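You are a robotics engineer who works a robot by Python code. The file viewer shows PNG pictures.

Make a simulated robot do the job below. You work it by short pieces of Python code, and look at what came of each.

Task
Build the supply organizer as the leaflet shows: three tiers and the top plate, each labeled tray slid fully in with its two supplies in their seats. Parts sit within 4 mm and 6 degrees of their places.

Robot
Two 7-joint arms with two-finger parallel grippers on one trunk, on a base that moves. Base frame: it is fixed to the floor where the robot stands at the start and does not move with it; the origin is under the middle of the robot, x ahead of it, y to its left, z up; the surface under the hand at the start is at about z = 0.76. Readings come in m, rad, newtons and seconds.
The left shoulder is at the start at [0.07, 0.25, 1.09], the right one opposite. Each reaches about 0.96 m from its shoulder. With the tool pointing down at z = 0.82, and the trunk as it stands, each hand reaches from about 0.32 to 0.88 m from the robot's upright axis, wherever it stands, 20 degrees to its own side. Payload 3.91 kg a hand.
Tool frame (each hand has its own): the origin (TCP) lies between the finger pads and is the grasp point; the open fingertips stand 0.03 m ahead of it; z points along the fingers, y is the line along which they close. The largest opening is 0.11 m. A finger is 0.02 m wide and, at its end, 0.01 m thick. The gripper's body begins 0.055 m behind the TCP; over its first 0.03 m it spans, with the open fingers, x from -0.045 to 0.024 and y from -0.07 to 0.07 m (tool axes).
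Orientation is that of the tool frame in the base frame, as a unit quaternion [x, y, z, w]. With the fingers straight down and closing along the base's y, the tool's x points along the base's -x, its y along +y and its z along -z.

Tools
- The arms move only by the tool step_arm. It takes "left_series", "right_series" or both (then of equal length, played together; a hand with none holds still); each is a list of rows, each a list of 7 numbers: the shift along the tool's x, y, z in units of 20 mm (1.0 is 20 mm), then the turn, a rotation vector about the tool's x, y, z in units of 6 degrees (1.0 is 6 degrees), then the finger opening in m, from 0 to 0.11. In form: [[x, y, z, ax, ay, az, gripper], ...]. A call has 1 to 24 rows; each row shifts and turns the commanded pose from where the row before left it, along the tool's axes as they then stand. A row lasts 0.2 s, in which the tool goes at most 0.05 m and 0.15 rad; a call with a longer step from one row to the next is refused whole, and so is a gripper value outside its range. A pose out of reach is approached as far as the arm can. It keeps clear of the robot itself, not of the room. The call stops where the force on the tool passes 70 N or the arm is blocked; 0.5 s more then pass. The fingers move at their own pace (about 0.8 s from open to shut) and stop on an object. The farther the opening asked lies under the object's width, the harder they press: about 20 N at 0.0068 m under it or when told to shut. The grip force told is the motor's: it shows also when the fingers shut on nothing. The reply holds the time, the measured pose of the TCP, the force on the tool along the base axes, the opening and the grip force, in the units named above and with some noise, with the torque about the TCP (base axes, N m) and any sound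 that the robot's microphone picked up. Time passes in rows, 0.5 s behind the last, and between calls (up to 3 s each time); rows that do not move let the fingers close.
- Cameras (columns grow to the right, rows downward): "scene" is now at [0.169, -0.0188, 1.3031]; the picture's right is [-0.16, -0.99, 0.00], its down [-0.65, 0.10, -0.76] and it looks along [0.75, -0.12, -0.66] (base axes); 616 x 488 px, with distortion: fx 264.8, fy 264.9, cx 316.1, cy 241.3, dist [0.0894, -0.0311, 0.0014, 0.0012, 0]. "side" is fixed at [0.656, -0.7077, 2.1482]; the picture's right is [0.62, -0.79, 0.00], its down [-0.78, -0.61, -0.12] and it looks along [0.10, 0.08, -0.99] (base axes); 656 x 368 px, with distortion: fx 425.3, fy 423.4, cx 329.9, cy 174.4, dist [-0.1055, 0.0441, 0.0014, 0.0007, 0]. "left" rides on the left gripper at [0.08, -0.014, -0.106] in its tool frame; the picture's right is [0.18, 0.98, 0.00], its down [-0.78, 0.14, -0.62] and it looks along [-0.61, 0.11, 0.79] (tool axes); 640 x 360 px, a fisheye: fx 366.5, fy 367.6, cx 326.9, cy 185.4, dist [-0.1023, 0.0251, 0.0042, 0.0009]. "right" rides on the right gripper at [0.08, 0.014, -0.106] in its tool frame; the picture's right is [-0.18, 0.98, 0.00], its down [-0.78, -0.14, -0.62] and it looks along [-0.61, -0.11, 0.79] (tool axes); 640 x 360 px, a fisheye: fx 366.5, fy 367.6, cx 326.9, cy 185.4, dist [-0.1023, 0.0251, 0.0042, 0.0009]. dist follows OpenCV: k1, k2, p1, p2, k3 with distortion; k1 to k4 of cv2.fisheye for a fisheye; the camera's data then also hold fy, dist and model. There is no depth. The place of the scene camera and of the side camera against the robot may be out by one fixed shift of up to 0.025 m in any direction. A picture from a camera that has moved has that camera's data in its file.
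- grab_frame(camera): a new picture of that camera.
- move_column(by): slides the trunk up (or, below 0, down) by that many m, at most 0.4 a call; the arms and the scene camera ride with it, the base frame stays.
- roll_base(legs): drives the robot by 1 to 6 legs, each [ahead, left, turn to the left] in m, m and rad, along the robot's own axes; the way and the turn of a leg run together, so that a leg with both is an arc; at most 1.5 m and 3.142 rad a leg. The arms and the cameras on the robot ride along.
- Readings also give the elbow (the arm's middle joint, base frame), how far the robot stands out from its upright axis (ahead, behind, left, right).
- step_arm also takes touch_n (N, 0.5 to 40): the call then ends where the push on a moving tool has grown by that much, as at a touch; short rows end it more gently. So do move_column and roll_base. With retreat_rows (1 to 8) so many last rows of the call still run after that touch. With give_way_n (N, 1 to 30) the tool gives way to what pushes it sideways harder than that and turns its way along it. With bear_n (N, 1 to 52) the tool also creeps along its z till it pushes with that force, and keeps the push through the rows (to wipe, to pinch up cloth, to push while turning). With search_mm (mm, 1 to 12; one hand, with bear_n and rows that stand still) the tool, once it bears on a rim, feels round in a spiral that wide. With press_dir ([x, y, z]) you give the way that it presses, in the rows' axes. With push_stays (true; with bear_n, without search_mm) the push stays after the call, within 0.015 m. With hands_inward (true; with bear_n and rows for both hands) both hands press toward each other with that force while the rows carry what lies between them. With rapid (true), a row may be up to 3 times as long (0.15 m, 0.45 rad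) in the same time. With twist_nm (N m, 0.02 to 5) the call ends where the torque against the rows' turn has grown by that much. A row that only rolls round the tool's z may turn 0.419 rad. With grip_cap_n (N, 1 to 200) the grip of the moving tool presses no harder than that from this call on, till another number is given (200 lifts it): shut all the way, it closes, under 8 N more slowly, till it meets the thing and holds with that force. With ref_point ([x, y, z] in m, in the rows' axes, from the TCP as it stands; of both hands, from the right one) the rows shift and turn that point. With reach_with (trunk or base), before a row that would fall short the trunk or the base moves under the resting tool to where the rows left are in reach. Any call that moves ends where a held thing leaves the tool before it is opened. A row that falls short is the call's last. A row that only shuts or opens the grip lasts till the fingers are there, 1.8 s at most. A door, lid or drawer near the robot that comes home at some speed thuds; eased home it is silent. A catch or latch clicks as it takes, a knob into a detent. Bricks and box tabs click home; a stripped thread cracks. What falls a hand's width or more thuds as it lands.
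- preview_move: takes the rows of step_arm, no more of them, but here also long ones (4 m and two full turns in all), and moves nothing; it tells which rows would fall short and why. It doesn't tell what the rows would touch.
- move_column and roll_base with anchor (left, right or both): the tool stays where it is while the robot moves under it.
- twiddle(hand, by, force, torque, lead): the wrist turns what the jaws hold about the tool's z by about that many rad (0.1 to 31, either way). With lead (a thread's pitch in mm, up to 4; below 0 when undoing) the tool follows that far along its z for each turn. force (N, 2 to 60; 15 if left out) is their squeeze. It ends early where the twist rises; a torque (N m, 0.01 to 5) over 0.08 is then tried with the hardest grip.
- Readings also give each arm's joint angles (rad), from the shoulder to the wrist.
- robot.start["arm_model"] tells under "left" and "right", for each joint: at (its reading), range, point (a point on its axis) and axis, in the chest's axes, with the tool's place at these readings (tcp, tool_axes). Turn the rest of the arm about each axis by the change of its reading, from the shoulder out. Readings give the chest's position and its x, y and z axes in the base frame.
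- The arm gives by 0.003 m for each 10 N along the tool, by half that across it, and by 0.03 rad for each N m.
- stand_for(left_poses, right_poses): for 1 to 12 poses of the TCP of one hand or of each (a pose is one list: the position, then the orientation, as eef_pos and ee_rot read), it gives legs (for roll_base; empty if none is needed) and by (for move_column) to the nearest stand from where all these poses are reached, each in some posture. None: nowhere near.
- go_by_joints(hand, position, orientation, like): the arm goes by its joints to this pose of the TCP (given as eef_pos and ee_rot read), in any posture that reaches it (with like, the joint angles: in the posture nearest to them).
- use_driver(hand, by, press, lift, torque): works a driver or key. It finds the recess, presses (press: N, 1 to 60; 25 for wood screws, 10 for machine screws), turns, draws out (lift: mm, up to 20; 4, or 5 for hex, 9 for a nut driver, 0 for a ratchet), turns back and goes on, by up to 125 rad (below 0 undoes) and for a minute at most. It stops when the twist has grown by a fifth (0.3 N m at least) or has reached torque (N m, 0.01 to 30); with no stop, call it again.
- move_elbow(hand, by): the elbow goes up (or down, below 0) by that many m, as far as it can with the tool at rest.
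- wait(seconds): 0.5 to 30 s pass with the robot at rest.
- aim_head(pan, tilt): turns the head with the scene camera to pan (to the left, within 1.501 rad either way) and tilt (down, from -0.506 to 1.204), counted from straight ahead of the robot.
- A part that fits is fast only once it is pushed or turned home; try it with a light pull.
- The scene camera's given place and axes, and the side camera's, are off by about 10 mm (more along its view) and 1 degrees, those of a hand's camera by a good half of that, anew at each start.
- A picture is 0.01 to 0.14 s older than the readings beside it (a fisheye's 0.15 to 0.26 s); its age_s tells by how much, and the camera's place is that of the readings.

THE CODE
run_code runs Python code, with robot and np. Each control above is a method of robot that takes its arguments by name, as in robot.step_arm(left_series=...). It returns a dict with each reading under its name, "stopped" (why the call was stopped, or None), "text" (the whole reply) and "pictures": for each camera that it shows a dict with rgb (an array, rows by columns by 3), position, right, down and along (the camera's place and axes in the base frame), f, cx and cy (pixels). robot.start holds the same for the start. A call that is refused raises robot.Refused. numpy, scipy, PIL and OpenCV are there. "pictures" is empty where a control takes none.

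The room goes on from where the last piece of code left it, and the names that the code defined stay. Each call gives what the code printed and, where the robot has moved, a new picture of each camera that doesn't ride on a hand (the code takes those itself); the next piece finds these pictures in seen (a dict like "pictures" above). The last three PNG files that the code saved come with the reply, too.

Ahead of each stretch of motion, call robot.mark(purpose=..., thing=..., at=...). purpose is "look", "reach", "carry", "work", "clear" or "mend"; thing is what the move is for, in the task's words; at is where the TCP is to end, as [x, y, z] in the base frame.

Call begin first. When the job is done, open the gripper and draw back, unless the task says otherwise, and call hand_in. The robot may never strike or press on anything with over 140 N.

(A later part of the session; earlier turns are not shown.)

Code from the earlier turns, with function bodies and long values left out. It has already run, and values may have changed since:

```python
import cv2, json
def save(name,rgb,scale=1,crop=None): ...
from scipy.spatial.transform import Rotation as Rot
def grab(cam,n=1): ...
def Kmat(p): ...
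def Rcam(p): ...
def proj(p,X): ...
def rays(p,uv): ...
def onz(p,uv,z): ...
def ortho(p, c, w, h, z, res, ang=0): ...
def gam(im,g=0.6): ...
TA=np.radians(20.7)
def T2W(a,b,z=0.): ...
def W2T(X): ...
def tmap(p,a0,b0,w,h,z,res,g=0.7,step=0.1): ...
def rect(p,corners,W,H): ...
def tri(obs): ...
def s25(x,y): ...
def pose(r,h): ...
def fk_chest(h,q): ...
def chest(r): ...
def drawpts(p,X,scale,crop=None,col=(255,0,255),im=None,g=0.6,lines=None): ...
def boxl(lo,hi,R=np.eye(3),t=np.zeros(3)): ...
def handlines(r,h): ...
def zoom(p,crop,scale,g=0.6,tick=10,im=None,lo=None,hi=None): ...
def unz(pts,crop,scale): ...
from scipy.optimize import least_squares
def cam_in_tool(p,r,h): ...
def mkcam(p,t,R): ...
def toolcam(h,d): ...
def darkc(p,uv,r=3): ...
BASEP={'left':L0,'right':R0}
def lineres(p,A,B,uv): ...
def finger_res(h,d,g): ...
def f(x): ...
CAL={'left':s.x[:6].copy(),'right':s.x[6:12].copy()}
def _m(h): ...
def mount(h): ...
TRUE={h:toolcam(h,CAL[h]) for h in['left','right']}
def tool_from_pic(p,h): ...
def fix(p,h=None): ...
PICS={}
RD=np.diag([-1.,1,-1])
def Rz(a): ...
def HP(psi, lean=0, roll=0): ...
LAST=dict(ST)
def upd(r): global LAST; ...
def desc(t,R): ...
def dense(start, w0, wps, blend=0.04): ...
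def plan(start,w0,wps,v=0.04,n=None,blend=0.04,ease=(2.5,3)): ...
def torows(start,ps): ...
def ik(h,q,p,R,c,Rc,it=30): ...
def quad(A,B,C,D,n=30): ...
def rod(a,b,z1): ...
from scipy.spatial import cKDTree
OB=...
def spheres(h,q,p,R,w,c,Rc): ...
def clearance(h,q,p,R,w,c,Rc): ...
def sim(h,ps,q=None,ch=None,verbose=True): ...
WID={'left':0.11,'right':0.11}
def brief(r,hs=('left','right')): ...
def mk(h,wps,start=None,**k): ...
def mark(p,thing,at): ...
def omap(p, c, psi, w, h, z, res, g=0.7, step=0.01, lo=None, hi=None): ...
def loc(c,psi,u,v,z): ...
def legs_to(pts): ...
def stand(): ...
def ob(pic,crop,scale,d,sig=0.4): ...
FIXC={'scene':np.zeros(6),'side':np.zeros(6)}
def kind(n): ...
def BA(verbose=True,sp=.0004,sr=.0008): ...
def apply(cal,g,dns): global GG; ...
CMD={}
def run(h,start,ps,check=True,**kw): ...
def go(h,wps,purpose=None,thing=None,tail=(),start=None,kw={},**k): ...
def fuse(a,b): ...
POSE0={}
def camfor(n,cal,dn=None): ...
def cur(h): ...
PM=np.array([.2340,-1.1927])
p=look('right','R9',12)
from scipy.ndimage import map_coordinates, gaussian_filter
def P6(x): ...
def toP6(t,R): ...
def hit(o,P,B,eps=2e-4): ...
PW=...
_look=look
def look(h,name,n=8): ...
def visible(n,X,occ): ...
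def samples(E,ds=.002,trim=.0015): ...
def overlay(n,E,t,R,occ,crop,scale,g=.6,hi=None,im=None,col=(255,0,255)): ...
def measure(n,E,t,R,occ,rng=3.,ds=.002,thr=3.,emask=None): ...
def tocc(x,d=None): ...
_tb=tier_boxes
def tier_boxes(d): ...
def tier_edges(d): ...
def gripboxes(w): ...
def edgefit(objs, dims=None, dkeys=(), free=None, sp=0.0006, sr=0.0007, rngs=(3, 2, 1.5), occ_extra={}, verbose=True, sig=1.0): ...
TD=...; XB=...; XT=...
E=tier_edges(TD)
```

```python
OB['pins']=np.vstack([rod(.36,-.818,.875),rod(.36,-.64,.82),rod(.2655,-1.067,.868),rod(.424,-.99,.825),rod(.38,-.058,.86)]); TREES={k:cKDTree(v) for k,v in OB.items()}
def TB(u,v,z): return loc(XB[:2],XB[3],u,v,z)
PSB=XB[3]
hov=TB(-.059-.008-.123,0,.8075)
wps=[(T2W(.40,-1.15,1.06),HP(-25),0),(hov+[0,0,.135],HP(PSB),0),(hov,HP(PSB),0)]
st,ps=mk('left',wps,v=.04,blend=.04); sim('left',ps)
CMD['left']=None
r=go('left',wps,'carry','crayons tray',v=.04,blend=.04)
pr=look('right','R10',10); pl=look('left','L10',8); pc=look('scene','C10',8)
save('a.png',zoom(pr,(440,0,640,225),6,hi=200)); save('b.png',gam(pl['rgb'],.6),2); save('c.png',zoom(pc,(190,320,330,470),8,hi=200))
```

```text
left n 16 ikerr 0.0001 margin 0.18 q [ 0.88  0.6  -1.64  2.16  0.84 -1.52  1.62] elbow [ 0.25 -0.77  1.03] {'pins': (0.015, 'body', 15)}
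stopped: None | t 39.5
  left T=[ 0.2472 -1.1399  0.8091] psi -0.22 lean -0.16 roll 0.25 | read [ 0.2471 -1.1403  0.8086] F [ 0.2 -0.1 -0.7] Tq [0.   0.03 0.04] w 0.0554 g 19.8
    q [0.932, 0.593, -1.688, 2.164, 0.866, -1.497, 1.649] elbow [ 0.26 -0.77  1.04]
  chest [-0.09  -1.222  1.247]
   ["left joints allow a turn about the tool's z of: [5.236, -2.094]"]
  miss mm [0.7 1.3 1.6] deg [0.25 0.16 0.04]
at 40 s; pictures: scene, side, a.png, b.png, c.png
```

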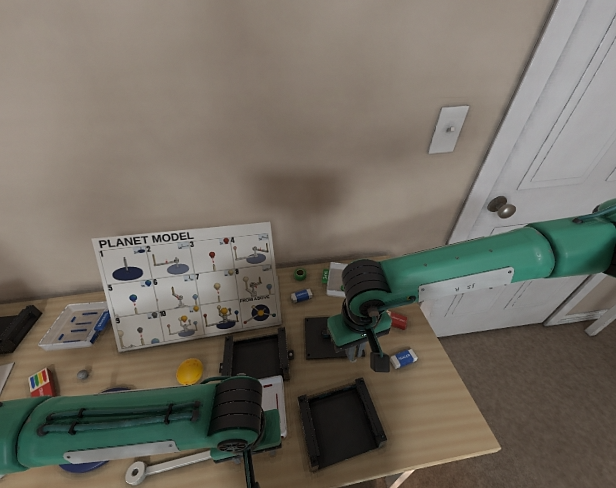

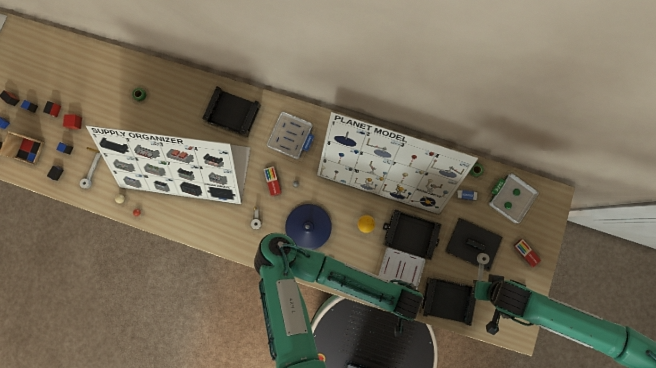

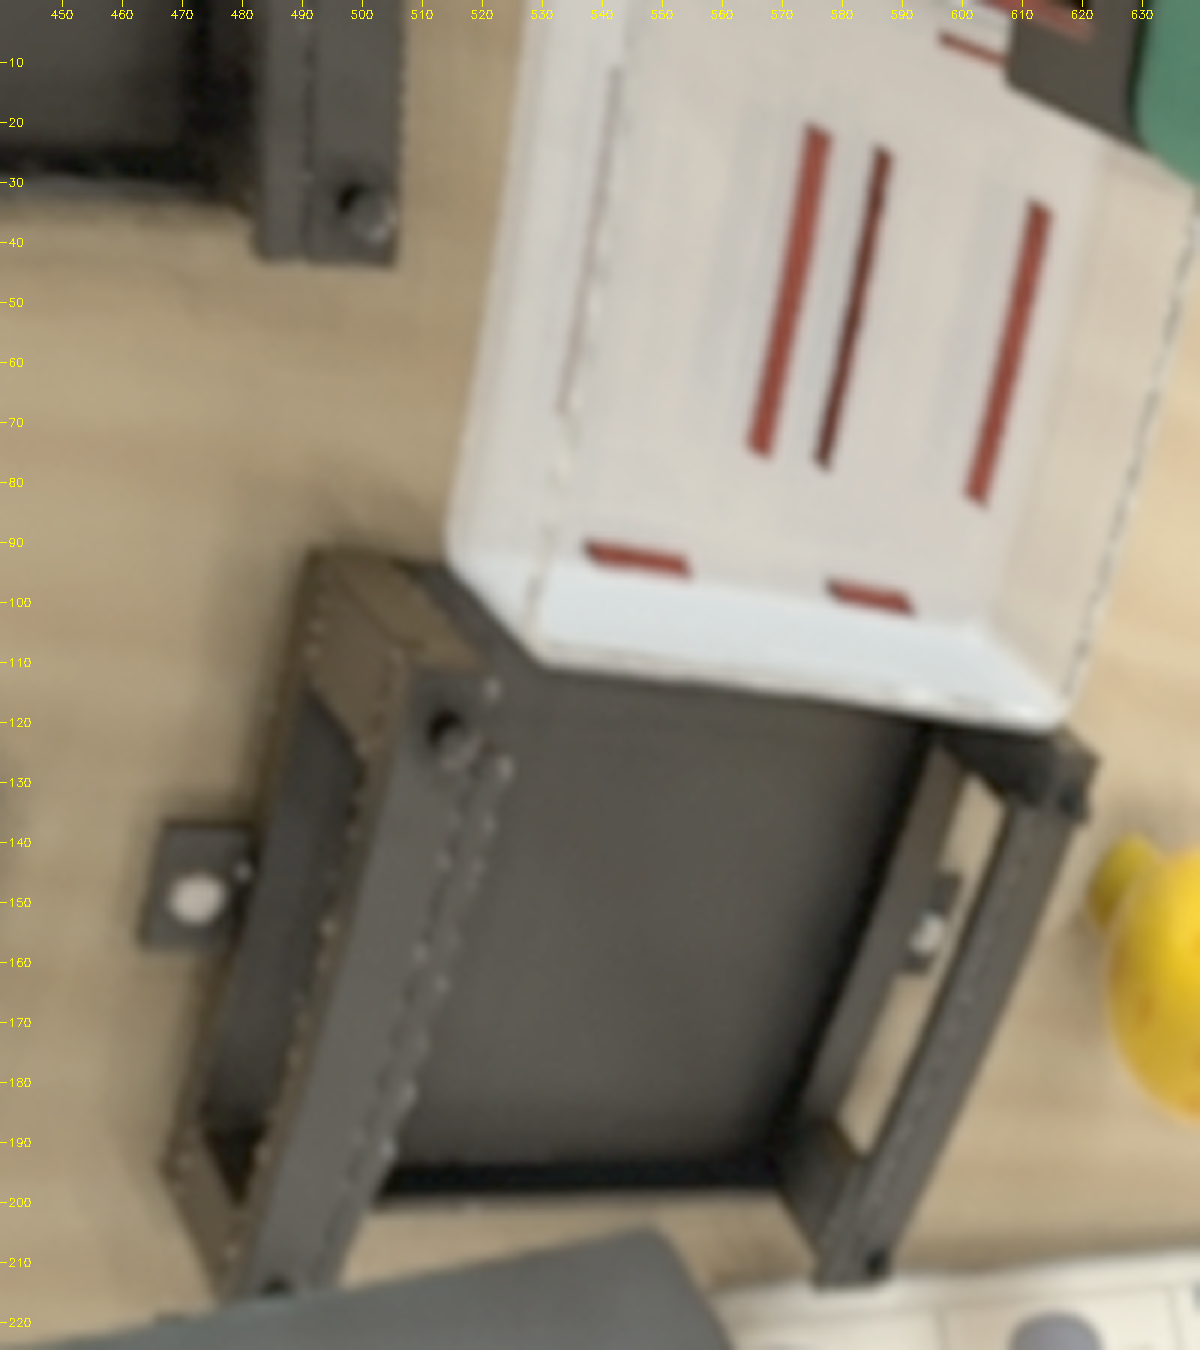

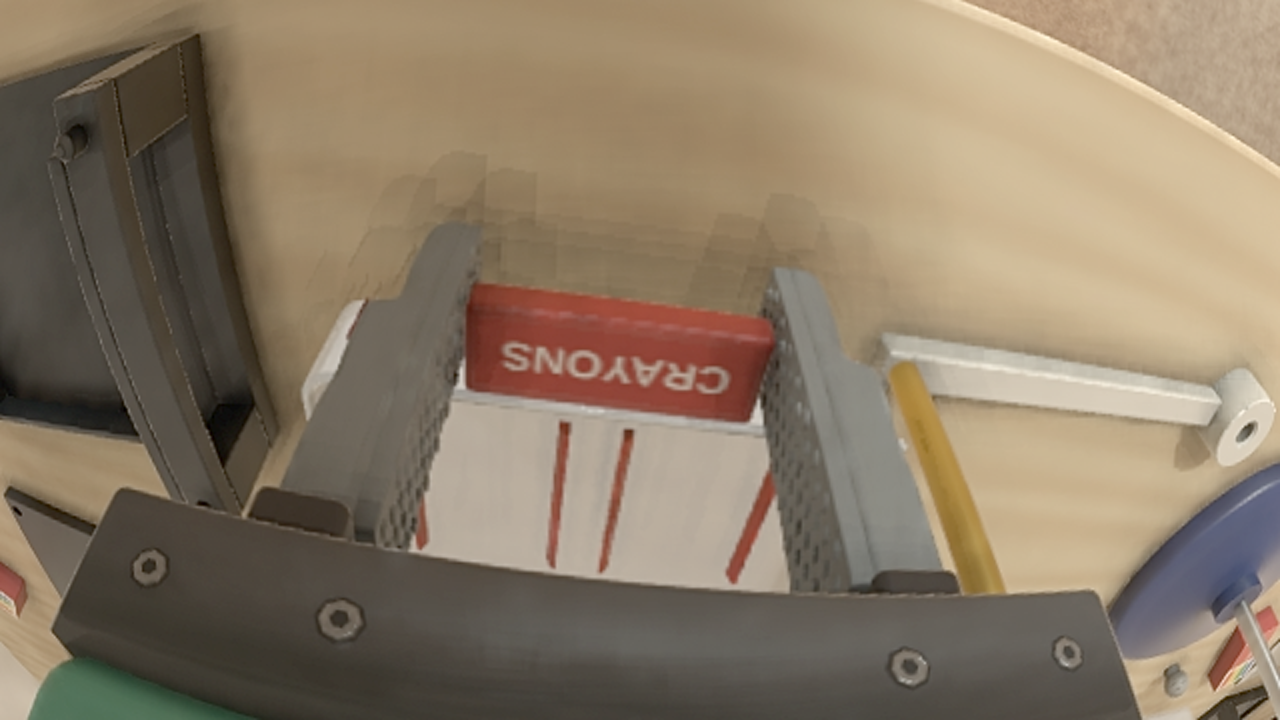

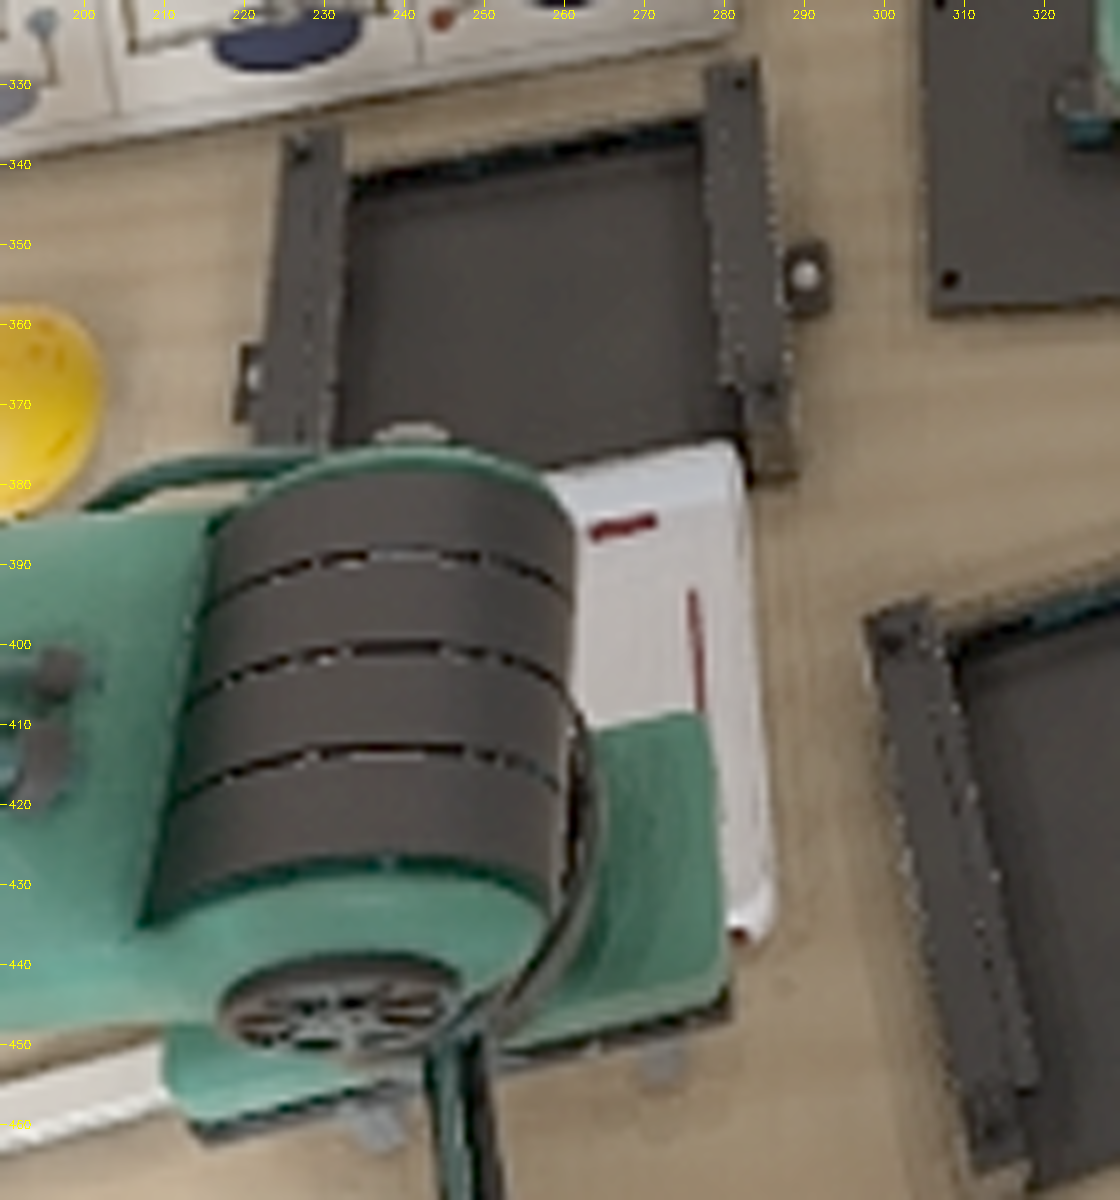

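```python
YD=dict(tU=55.,tV=62.,tH=30.5,tF=3.5,rH=9.,r1=7.5,r2=45.5,rU=27.,sU=47.,hV=27.6,hZ=28.,hZ0=15.,hU=71.)
def tray_boxes(d):
    U,V,H,F=d['tU'],d['tV'],d['tH'],d['tF']; w=2.5
    return np.array([((-U,-V,0),(U,V,F)),((-U,-V,0),(-U+w,V,H)),((U-w,-V,0),(U,V,H)),((-U,-V,0),(U,-V+w,H)),((-U,V-w,0),(U,V,H)),((-d['hU'],-d['hV'],d['hZ0']),(-U,d['hV'],d['hZ']))])/1000
def tray_edges0(d):
    U,V,H=d['tU'],d['tV'],d['tH']; r=7; E=[((U,-V+r,H),(U,V-r,H)),((-d['hU'],-d['hV']+2,d['hZ0']),(-d['hU'],d['hV']-2,d['hZ0'])),((-U,-d['hV']+2,d['hZ']),(-U,d['hV']-2,d['hZ']))]
    for s in(-1,1): E+=[((-U+r,s*V,H),(U-r,s*V,H)),((-U+r,s*V,0),(U-r,s*V,0)),((-d['hU']+2,s*d['hV'],d['hZ']),(-U,s*d['hV'],d['hZ'])),((-U,s*33,0),(-U,s*(V-r),0))]
    return np.array(E,float)/1000
def rib_boxes(d):
    B=[]
    for s in(-1,1):
        for r in(d['r1'],d['r2']): B.append(((-d['rU'],s*r-1,d['tF']),(d['rU'],s*r+1,d['rH'])))
        B.append(((d['sU']-1,s*26.5-9.5,d['tF']),(d['sU']+1,s*26.5+9.5,d['rH'])))
    return np.array(B)/1000
def rib_edges(d):
    E=[]
    for lo,hi in rib_boxes(d):
        ax=0 if hi[0]-lo[0]>.01 else 1; o=1-ax
        for y in(lo[o],hi[o]):
            for z in(lo[2],hi[2]):
                A=np.zeros(3);B=np.zeros(3);A[ax]=lo[ax];B[ax]=hi[ax];A[o]=B[o]=y;A[2]=B[2]=z;E.append((A,B))
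    return np.array(E)
ALLD={**TD,**YD}
t,R=PICS['L10']['tool']
XY=toP6(t+R@[-.068,0,.0393],R@RD)
print(XY)
def yocc(x,d=None): return (*P6(x),tray_boxes(d or ALLD))
E=np.vstack([tray_edges0(ALLD),rib_edges(ALLD)])
for n in('R10','C10','L10'):
    pass
ALLD,(XB2,XT2,XY),dn=edgefit([dict(x=XB,free=[0],prior=np.full(6,1e-5),pics=['R10','C10'],E=tier_edges,B=tier_boxes),dict(x=XT,free=[0],prior=np.full(6,1e-5),pics=['R10','C10','L10'],E=tier_edges,B=tier_boxes),
   dict(x=XY,free=[0,1,2,3,4,5],prior=np.array([.001,.001,.001,.3,.3,.3]),pics=['R10','C10','L10'],E=tray_edges0,B=tray_boxes)],ALLD,['tV','tH','tU','hU','hZ'],sp=.001,
   occ_extra={'C10':[(*PICS['L10']['tool'],np.array([[(-.06,-.06,-.26),(.06,.4,-.05)]]))],'R10':[(*PICS['L10']['tool'],gripboxes(.0554))]})
print('tray in tier frame',P6(XB)[1].T@(P6(XY)[0]-P6(XB)[0]))
print('L10 tool',desc(*PICS['L10']['tool']))
im=overlay('R10',E,*P6(XY),[yocc(XY)],(440,0,640,225),6,hi=200)
save('a.png',overlay('R10',tier_edges(TD),*P6(XB),[tocc(XB),yocc(XY)],(440,0,640,225),6,im=im,col=(0,255,0)))
im=overlay('L10',E,*P6(XY),[yocc(XY)],(0,0,460,320),3,hi=200)
save('b.png',overlay('L10',tier_edges(TD),*P6(XT),[tocc(XT)],(0,0,460,320),3,im=im,col=(0,255,0)))
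```

```text
[ 0.3151 -1.1399  0.7696 -0.2152  0.1611  0.2515]
{'tV': (60.5, 0.5), 'tH': (26.9, 0.5), 'tU': (55.0, 1.1), 'hU': (73.7, 1.5), 'hZ': (28.4, 1.9)}
pose [ 0.4365 -1.142   0.7583 -0.257   0.      0.    ] +- [0.]
pose [ 0.2694 -1.316   0.7582  5.2529  0.      0.    ] +- [0.]
pose [ 0.3149 -1.143   0.7728 -0.1518  0.118   0.2854] +- [0.001  0.0006 0.0006 0.2354 0.2902 0.2835]
   0 R10 441 rms 0.34 [-1.2  1.5 -1.2]
   0 C10 404 rms 0.33 [ 0.8 -0.   0. ]
   1 R10 120 rms 0.22 [-1.2  1.5 -1.2]
   1 C10 590 rms 0.38 [ 0.8 -0.   0. ]
   1 L10 303 rms 0.29 [ 0.2 -0.8 -1.9]
   2 R10 106 rms 0.26 [-1.2  1.5 -1.2]
   2 C10 92 rms 0.30 [ 0.8 -0.   0. ]
   2 L10 10 rms 0.22 [ 0.2 -0.8 -1.9]
tray in tier frame [-0.1216 -0.0015  0.0145]
L10 tool T=[ 0.2474 -1.1406  0.8072] psi -0.22 lean -0.18 roll 0.25
at 40 s; pictures: a.png, b.png
```

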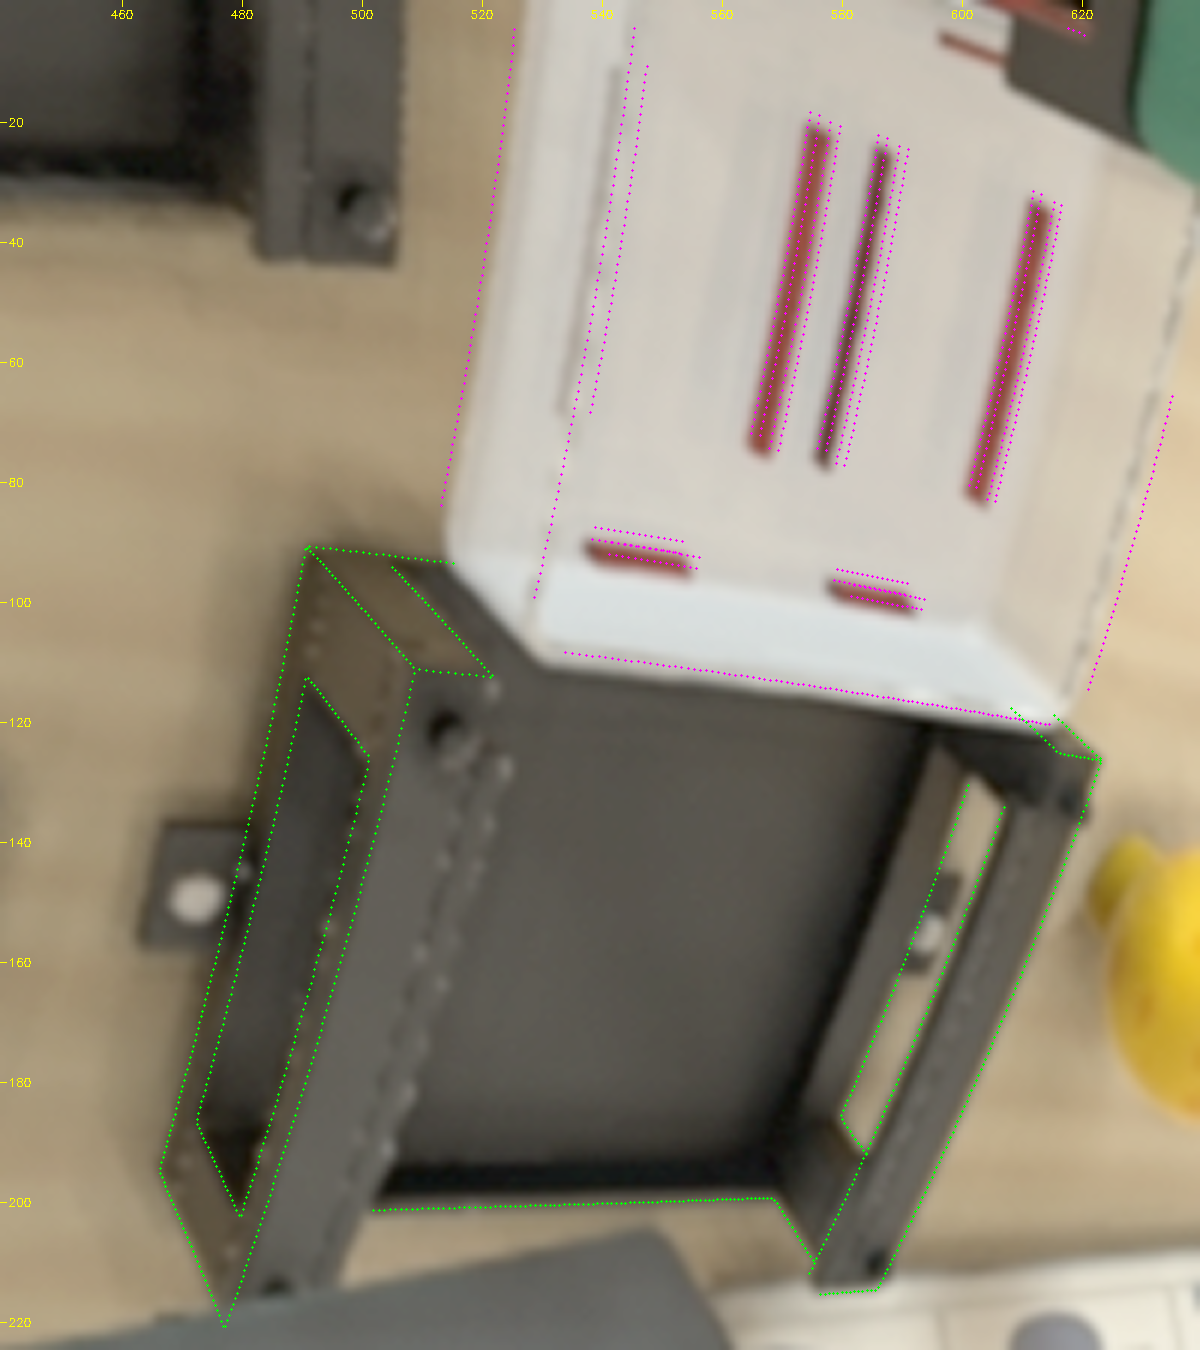

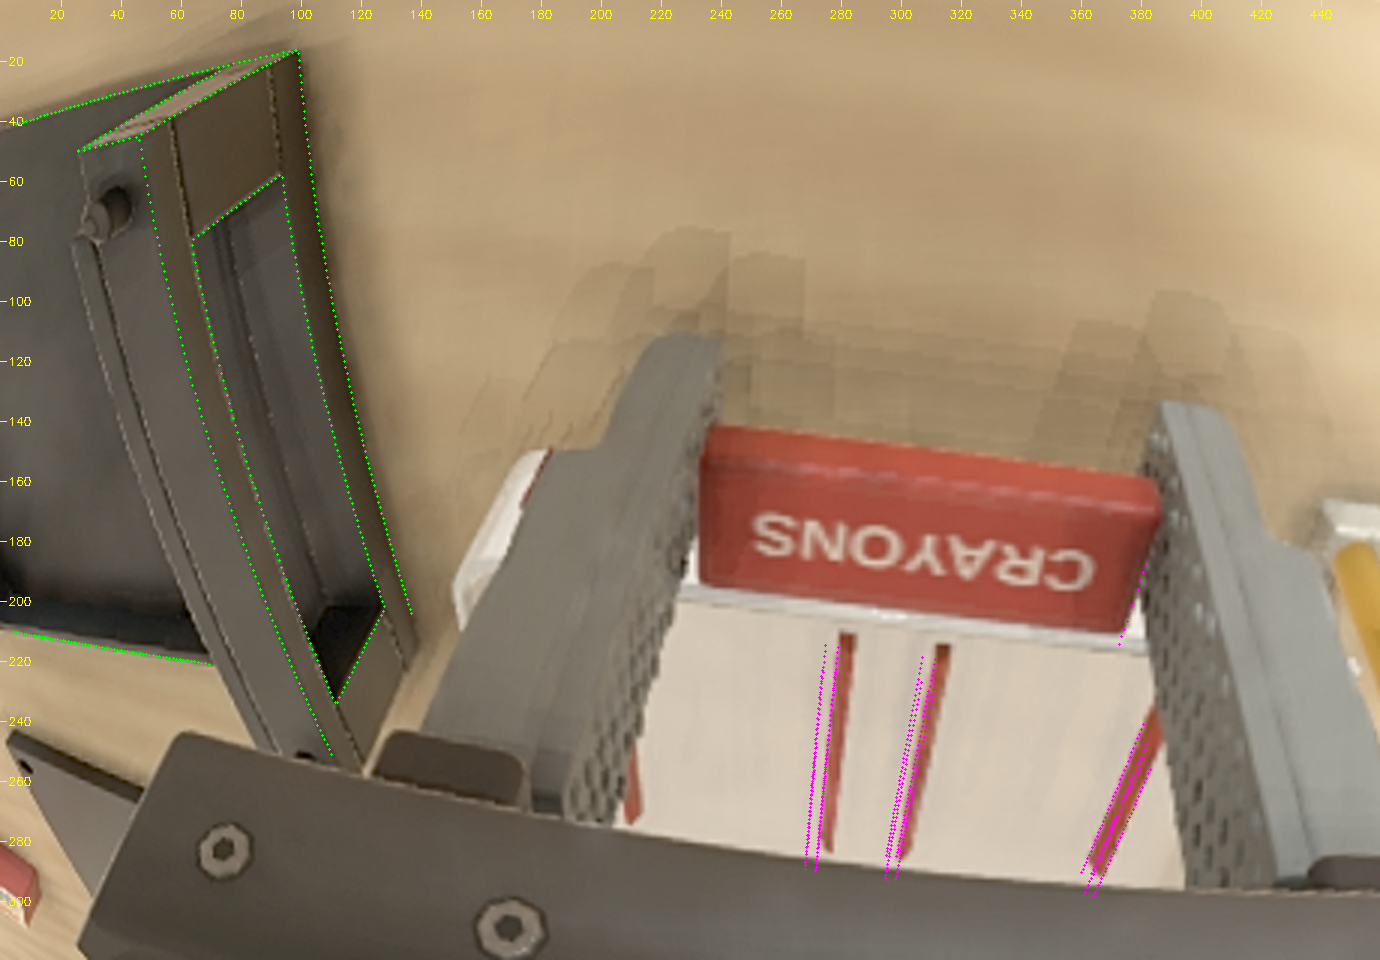

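```python
from scipy import ndimage as ndi
def blobs(n,chan='r',thr=.12,amin=12):
    im=PICS[n]['rgb'].astype(float)+1; r,g,b=im[...,0],im[...,1],im[...,2]
    s={'r':(r-g)/(r+g),'g':(g-r)/(g+r),'b':(b-r)/(b+r)}[chan]
    return s
def blobc(n,uv,chan='r',thr=.2,pad=2):
    s=blobs(n,chan); lab,_=ndi.label(s>thr); x,y=np.round(uv).astype(int); sub=lab[y-3:y+4,x-3:x+4]; ids=sub[sub>0]
    if len(ids)==0: return None
    m=lab==np.bincount(ids).argmax(); big=ndi.binary_dilation(m,iterations=pad); ring=ndi.binary_dilation(big,iterations=2)&~big
    g=PICS[n]['rgb'][...,1].astype(float) if chan=='r' else PICS[n]['rgb'][...,0].astype(float)
    bg=np.median(g[ring]); fg=np.percentile(g[m],30); w=np.clip((bg-g)/(bg-fg),0,1)*big; w[w<.15]=0; yy,xx=np.mgrid[:g.shape[0],:g.shape[1]]
    return np.array([(w*xx).sum(),(w*yy).sum()])/w.sum(),w.sum()
def boxcent(p,lo,hi,t,R):
    c=np.array([[x,y,z] for x in(lo[0],hi[0]) for y in(lo[1],hi[1]) for z in(lo[2],hi[2])])@R.T+t
    hull=cv2.convexHull((proj(p,c)*16).astype(np.float32)); m=cv2.moments(hull); return np.array([m['m10'],m['m01']])/m['m00']/16
ALLD.update(YD)
XR0=np.array([.6545,-.2518,.7605,-87.6,0,0])
t,R=POSE0['L10']; XY=toP6(t+R@[-.068,0,.0388],R@RD)
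RB=rib_boxes(ALLD)  # 0:-r1 1:-r2 2:stop- 3:+r1 4:+r2 5:stop+
use={'L0':(0,[0,1,2,3,5]),'L1':(0,[0,1,2,3,4,5]),'L10':(1,[0,3]),'R10':(1,[0,2,3,4,5])}
ob_=[]
for n,(k,ids) in use.items():
    for i in ids:
        c=boxcent(PICS[n],*RB[i],*P6([XR0,XY][k])); b=blobc(n,c)
        print(n,i,np.round(c,1),None if b is None else (np.round(b[0]-c,1),round(b[1])))
        if b is not None: ob_.append((n,k,i,b[0]))
def f(x):
    d=dict(ALLD); d.update(r1=x[0],r2=x[1],sU=x[2]); B=rib_boxes(d); xs=[np.r_[x[3:7],0,0],x[7:13]]
    return np.r_[np.concatenate([boxcent(PICS[n],*B[i],*P6(xs[k]))-uv for n,k,i,uv in ob_])/.3,(x[10:13]-XY[3:])/.3]
s=least_squares(f,np.r_[7.5,45.5,47,XR0[:4],XY],x_scale=np.r_[1,1,1,.001,.001,.001,.5,.001,.001,.001,.5,.5,.5],diff_step=1e-4,loss='soft_l1')
print(s.x,np.round(s.fun,1)); XY1=s.x[7:13]
print('tray in tier frame',P6(XB)[1].T@(P6(XY1)[0]-P6(XB)[0]))
t,R=PICS['L10']['tool']; print('in hand',R.T@(P6(XY1)[0]-t))
```

```text
L0 0 [121.9  87.4] (array([-0.6,  0.7]), 143)
L0 1 [107.9  54.7] (array([0. , 0.1]), 118)
L0 2 [83.6 87.5] (array([-0.7,  0.9]), 81)
L0 3 [127.7 100.1] (array([-0.3,  0.3]), 129)
L0 5 [103.6 128.8] (array([-0.5,  0.9]), 74)
L1 0 [287.9 149.5] (array([1.2, 1.2]), 253)
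L1 1 [234.3 142.5] (array([1.1, 1.1]), 299)
L1 2 [256.6 199.5] (array([1.5, 2. ]), 160)
L1 3 [309.4 152.5] (array([1.3, 0.8]), 257)
L1 4 [363.  160.1] (array([1.4, 1.3]), 322)
L1 5 [324.5 208.3] (array([1.2, 1.7]), 158)
L10 0 [279.7 247.9] (array([-1. , -4.1]), 375)
L10 3 [309.1 251.4] (array([-1.2, -4.2]), 358)
R10 0 [572.7  45.9] (array([-1.4,  1.6]), 245)
R10 2 [548.1  90.1] (array([-2.6,  2.4]), 65)
R10 3 [583.8  49.1] (array([-1.8,  0.9]), 169)
R10 4 [608.9  56.8] (array([-1.1,  1.1]), 214)
R10 5 [586.5  97.1] (array([-1.8,  1.9]), 49)
[  7.5629  46.1691  48.4921   0.6556  -0.2537   0.7586 -87.5022   0.3168  -1.1404   0.7676  -0.2171  -0.6556   0.4645] [ 1.5 -0.1 -1.3  1.1 -0.1  1.2  0.5  1.3 -0.8 -0.3  0.3 -0.3 -0.5 -0.3  0.  -0.1 -0.4  0.6  0.3 -1.  -1.9 -0.1  0.4  7.8  0.3  8.8 -2.7 -3.   1.6 -1.1 -1.
 -1.  -1.7 -1.5 -0.6  0.1 -0.  -2.7  0.7]
tray in tier frame [-0.1197  0.0011  0.0093]
in hand [-0.0695  0.0003  0.0394]
at 40 s; pictures: none, as the robot has not moved
```

```python
t0,R0_=CMD['left']; RBm=P6(XB)[1]
def rel(u,v,z): return t0+RBm@np.array([u,v,z])
wps=[(rel(.004,-.0012,-.0035),R0_,0),(rel(.012,-.0012,-.0050),R0_,0),(rel(.1245,-.0012,-.0050),R0_,0)]
st=CMD['left']; ps=[(rel(.004,-.0012,-.0035),R0_,0),(rel(.011,-.0012,-.0050),R0_,0)]+[(rel(u,-.0012,-.0050),R0_,0) for u in(.025,.045,.065,.085,.105,.114,.119,.122,.1245)]
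mark('work','crayons tray',ps[-1][0])
r=run('left',st,ps,touch_n=8)
pr=look('right','R11',10); pl=look('left','L11',8); pc=look('scene','C11',8)
save('a.png',zoom(pr,(440,20,640,235),6,hi=220)); save('b.png',gam(pl['rgb'],.6),2)
```

```text
stopped: stopped in row 11 (left hand): the force on the tool changed by as much as was asked; the commanded pose now lies on the row's line, as far along as the tool got | t 45.3
  left T=[ 0.3657 -1.1429  0.8046] psi -0.61 lean 0.07 roll 0.17 | read [ 0.365  -1.1423  0.8039] F [-2.7  1.3 -0.4] Tq [-0.01  0.11 -0.05] w 0.0554 g 19.8
    q [1.011, 0.552, -1.6, 1.874, 1.011, -1.417, 1.388] elbow [ 0.28 -0.79  1.06]
  chest [-0.09  -1.224  1.25 ]
   ["left joints allow a turn about the tool's z of: [4.712, -2.618]", "stopped in row 11 (left hand): the force on the tool changed by as much as was asked; the commanded pose now lies on the row's line, as far along as the tool got"]
  miss mm [-5.3  0.1  2.1] deg [ 0.17 -0.07 -0.35]
at 45 s; pictures: scene, side, a.png, b.png
```

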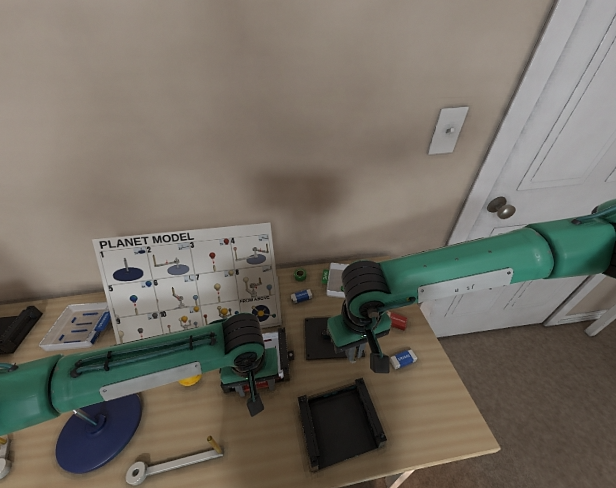

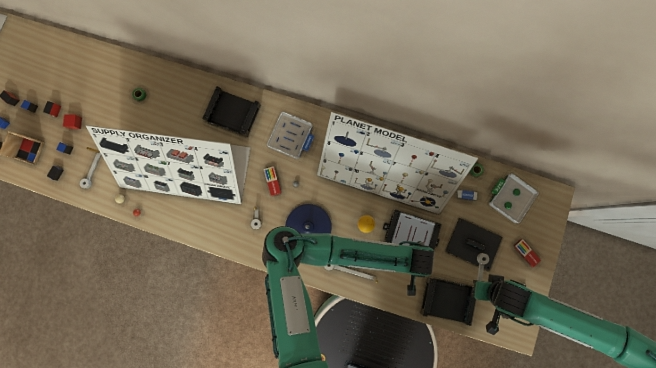

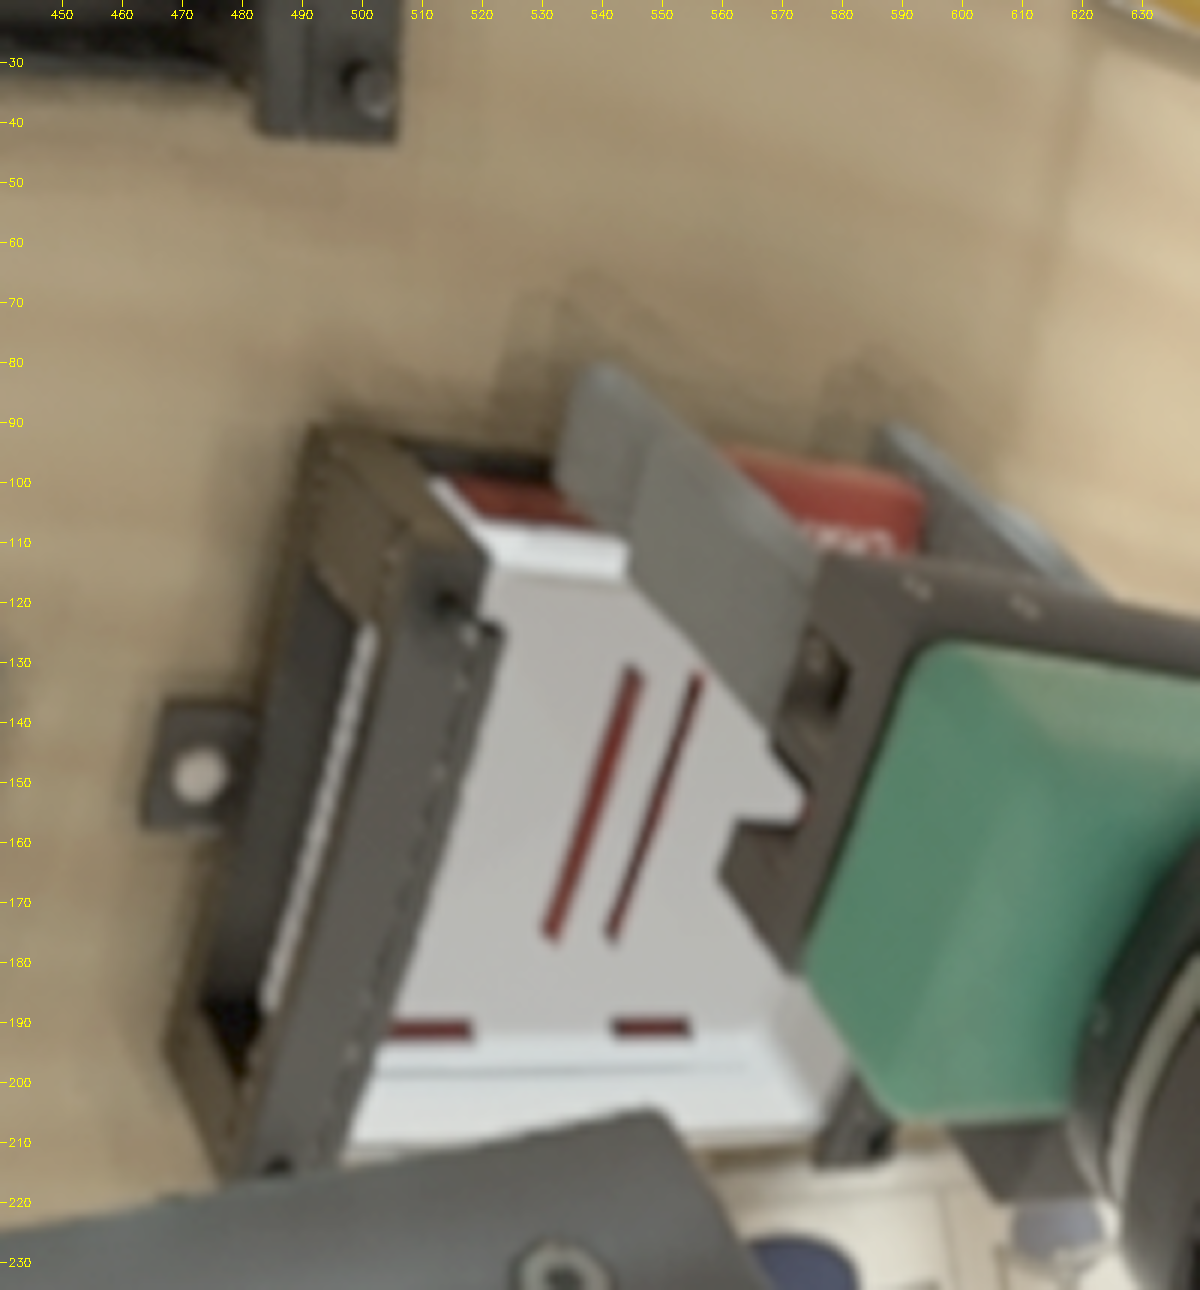

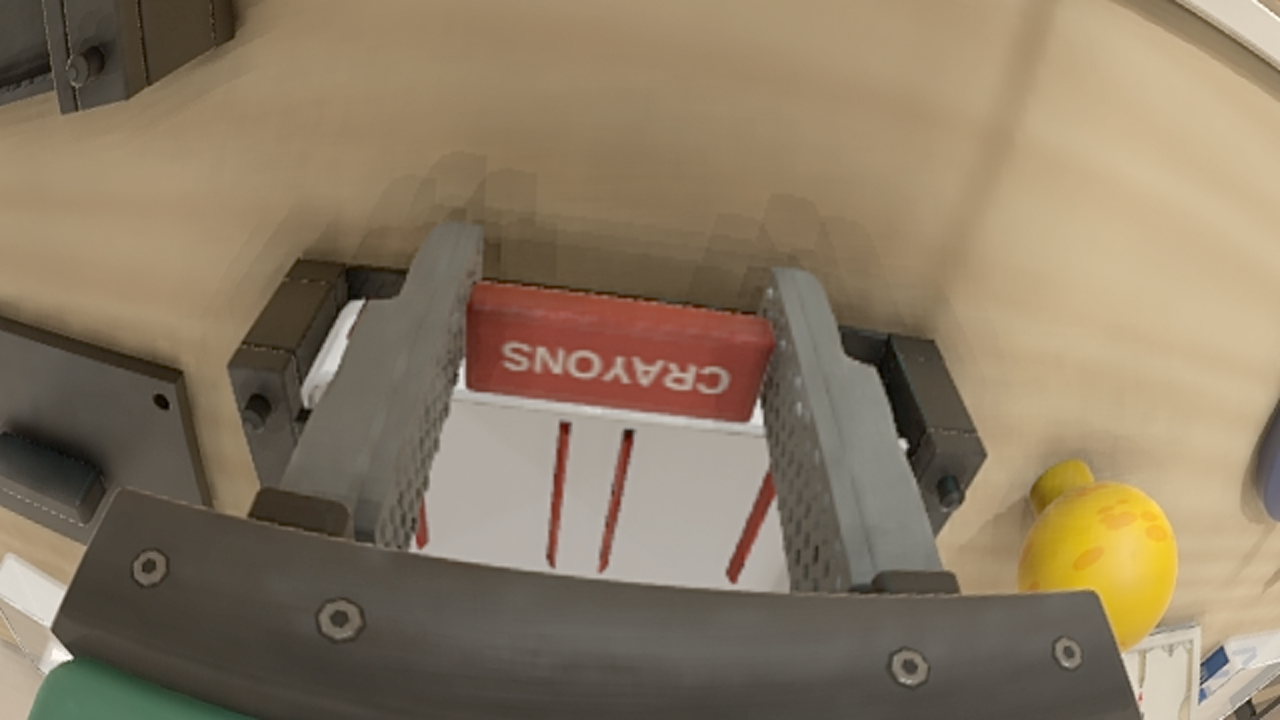

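```python
ALLD.update(r1=7.55,r2=46.,sU=48.); RB=rib_boxes(ALLD)
t,R=POSE0['L11']; XY=toP6(t+R@[-.0690,0,.0394],R@RD)
_,_,dn=edgefit([dict(x=XB,free=[0],prior=np.full(6,1e-5),pics=['R11','L11'],E=tier_edges,B=tier_boxes),dict(x=XT,free=[0],prior=np.full(6,1e-5),pics=['R11','L11'],E=tier_edges,B=tier_boxes)],ALLD,sp=.001,
   occ_extra={'L11':[yocc(XY)],'R11':[yocc(XY),(*POSE0['L11'],gripboxes(.0554)),(*POSE0['L11'],np.array([[(-.05,-.06,-.26),(.05,.06,-.05)]]))]})
t,R=PICS['L11']['tool']; XY=toP6(t+R@[-.0690,0,.0394],R@RD); print('via L',P6(XB)[1].T@(P6(XY)[0]-P6(XB)[0]),XY[3:])
ob_=[(i,blobc('R11',boxcent(PICS['R11'],*RB[i],*P6(XY)))[0]) for i in(0,3,5)]
s=least_squares(lambda x:np.concatenate([boxcent(PICS['R11'],*RB[i],*P6(np.r_[x,XY[2],XY[3],0,0]))-uv for i,uv in ob_]),XY[:2],x_scale=.001,diff_step=1e-4)
print('via R',P6(XB)[1].T@(T2W(*s.x,XY[2])-P6(XB)[0]),s.fun)
# back stop: its foot line in the earlier empty-tier views
for n,crop in(('R9',(490,170,600,215)),('R6',(40,200,130,250))):
    x=XB if n=='R9' else XT
    im=None
    for u,col in((52,(255,0,0)),(54,(0,255,0)),(56,(0,128,255))):
        im=overlay(n,np.array([[(u,-55,4.5),(u,55,4.5)]])/1000,*P6(x),[],crop,14,hi=110,im=im,col=col)
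    save('a.png' if n=='R9' else 'b.png',im)
```

```text
{}
pose [ 0.4365 -1.142   0.7583 -0.257   0.      0.    ] +- [0.]
pose [ 0.2694 -1.316   0.7582  5.2529  0.      0.    ] +- [0.]
   0 R11 193 rms 0.52 [-1.1  1.5  0.7]
   0 L11 116 rms 0.60 [-0.3 -0.  -1.6]
   1 R11 118 rms 0.56 [-1.1  1.5  0.7]
   1 L11 42 rms 0.28 [-0.3 -0.  -1.6]
via L [-0.0021 -0.0015  0.0054] [-0.6108 -0.0593  0.1667]
via R [-0.0004 -0.0006  0.0054] [-0.2456  0.5373  0.434  -0.6465 -0.1806  0.1128]
at 45 s; pictures: a.png, b.png
```

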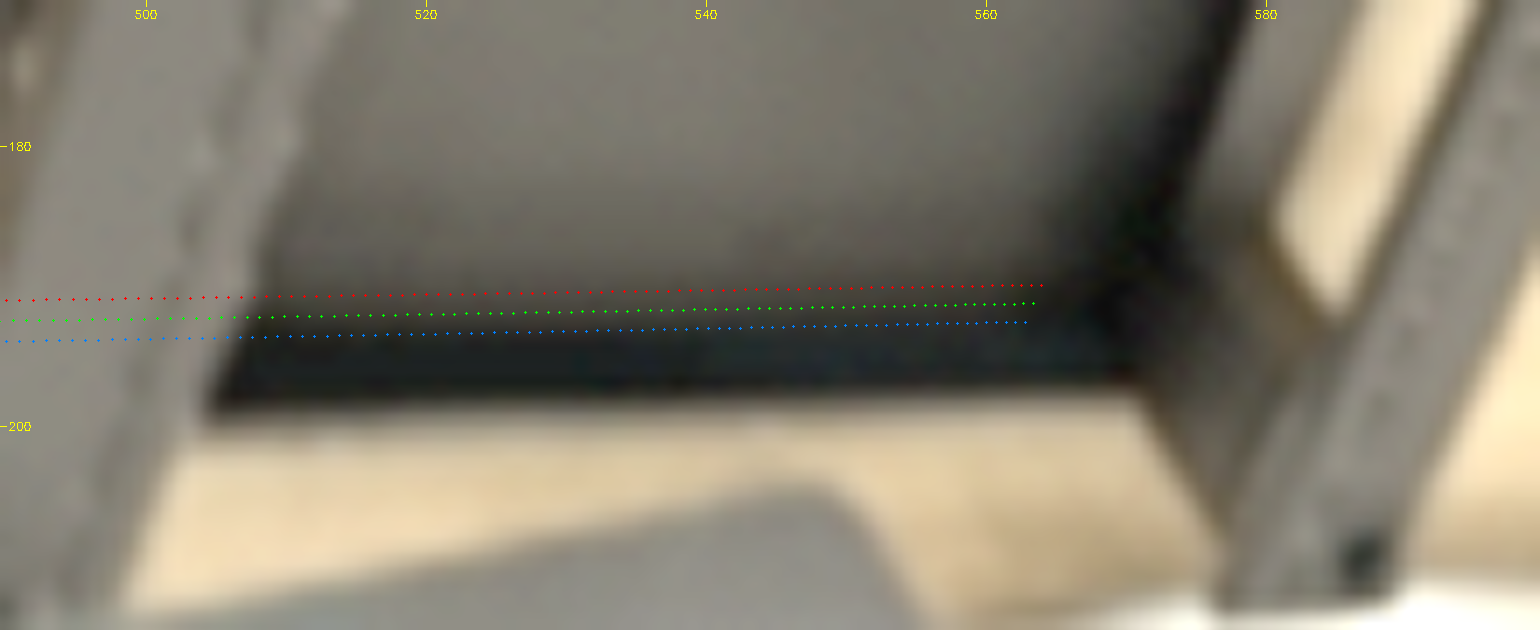

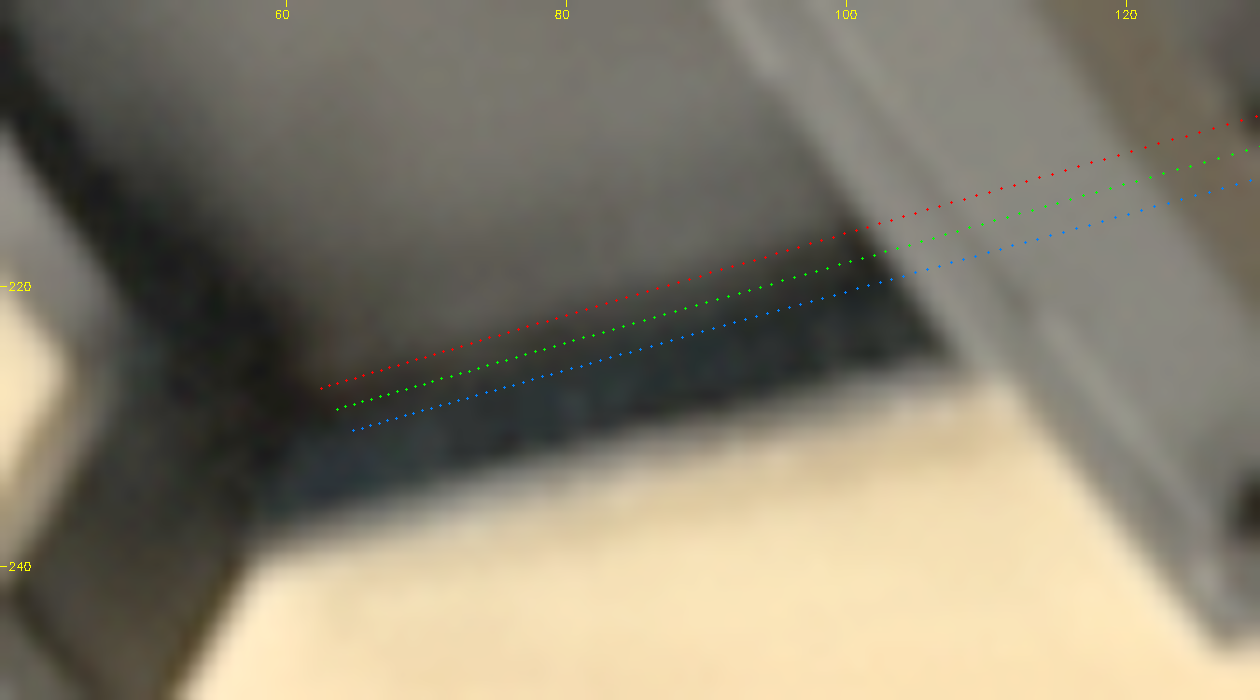

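```python
c=mkcam(BASEP['left'],*TRUE['left'])
def onx(c,uv,x):
    v=rays(c,uv); return c['position']+v*((x-c['position'][0])/v[:,0])[:,None]
prof=unz([(250,103),(300,150),(380,310),(410,360),(475,378),(560,540),(640,700),(732,922)],(420,130),6)
print(np.round((onx(c,prof,.0095)-[0,.055,0])*1000,1))
print(np.round((onx(c,prof,.008)-[0,.055,0])*1000,1))
OB['supply']=np.vstack([quad((.437,-.146,1.025),(.505,-.556,1.025),(.364,-.584,.76),(.292,-.17,.76),45),quad((.437,-.146,1.025),(.505,-.556,1.025),(.552,-.55,.76),(.48,-.139,.76),45)]); TREES={k:cKDTree(v) for k,v in OB.items()}
t,R=cur('left')
wps=[(t+[0,0,.10],HP(0),.075),(T2W(.42,-.85,.96),HP(18),.065),(T2W(.466,-.66,.885),HP(33.5),.06)]
st,ps=mk('left',wps,v=.045,blend=.05); q=sim('left',ps)
sim('left',plan(ps[-1][:2],.06,[(T2W(.466,-.66,.799),HP(33.5),.05)]),q)
print(robot.preview_move(left_series=torows(st,ps))['text'])
```

```text
[[  9.5   6.7  30. ]
 [  9.5   8.9  24.8]
 [  9.5   8.4   7. ]
 [  9.5   8.8   2.2]
 [  9.5  13.6   1.3]
 [  9.5  13.8 -13.1]
 [  9.5  14.1 -25.6]
 [  9.5  13.8 -41. ]]
[[  8.    8.3  32.8]
 [  8.   10.6  27.4]
 [  8.   10.1   9.2]
 [  8.   10.4   4.3]
 [  8.   15.3   3.5]
 [  8.   15.6 -11.3]
 [  8.   15.9 -24.1]
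 [  8.   15.6 -39.8]]
left n 16 ikerr 0.0001 margin 0.44 q [ 1.09  1.27 -1.4   1.46  1.46 -1.27  0.81] elbow [ 0.11 -0.6   1.19] {'supply': (0.038, 'body', 15), 'pins': (0.068, 'finger', 9)}
left n 5 ikerr 0.0001 margin 0.76 q [ 0.98  1.18 -1.44  1.33  1.44 -1.11  0.78] elbow [ 0.13 -0.62  1.16] {'supply': (0.027, 'body', 3), 'pins': (0.076, 'finger', 2)}
every row is in reach
at 45 s; pictures: scene, side
```

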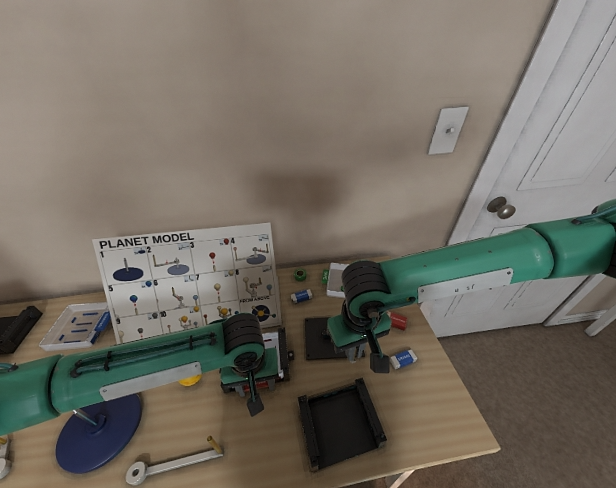

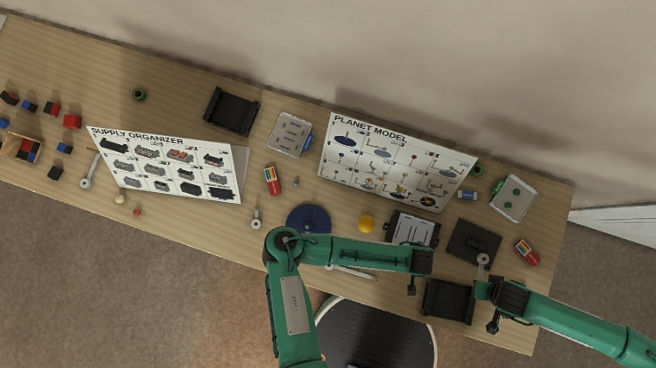

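```python
st=cur('left'); t,R=st
ps0=[(t,R,.07)]
WID['left']=.07
ps=ps0+plan(st,.07,wps,v=.045,blend=.05)
mark('reach','first crayon box',ps[-1][0])
r=run('left',st,ps)
pl=look('left','L12',8); save('a.png',gam(pl['rgb'],.7),2.5)
pr=look('right','R12',8); save('b.png',zoom(pr,(440,60,640,235),6,hi=220))
```

```text
stopped: None | t 50.0
  left T=[ 0.4617 -0.6596  0.8834] psi 33.57 lean -0.38 roll -0.05 | read [ 0.4631 -0.66    0.8837] F [ 0.6 -0.   0.5] Tq [-0.02  0.02 -0.02] w 0.0603 g 0.0
    q [1.058, 1.269, -1.367, 1.471, 1.452, -1.274, 0.812] elbow [ 0.11 -0.6   1.19]
  chest [-0.09  -1.221  1.251]
   ["left joints allow a turn about the tool's z of: [3.665, -2.094]"]
  miss mm [-4.3  0.4 -1.6] deg [-0.25  0.29  0.07]
at 50 s; pictures: scene, side, a.png, b.png
```

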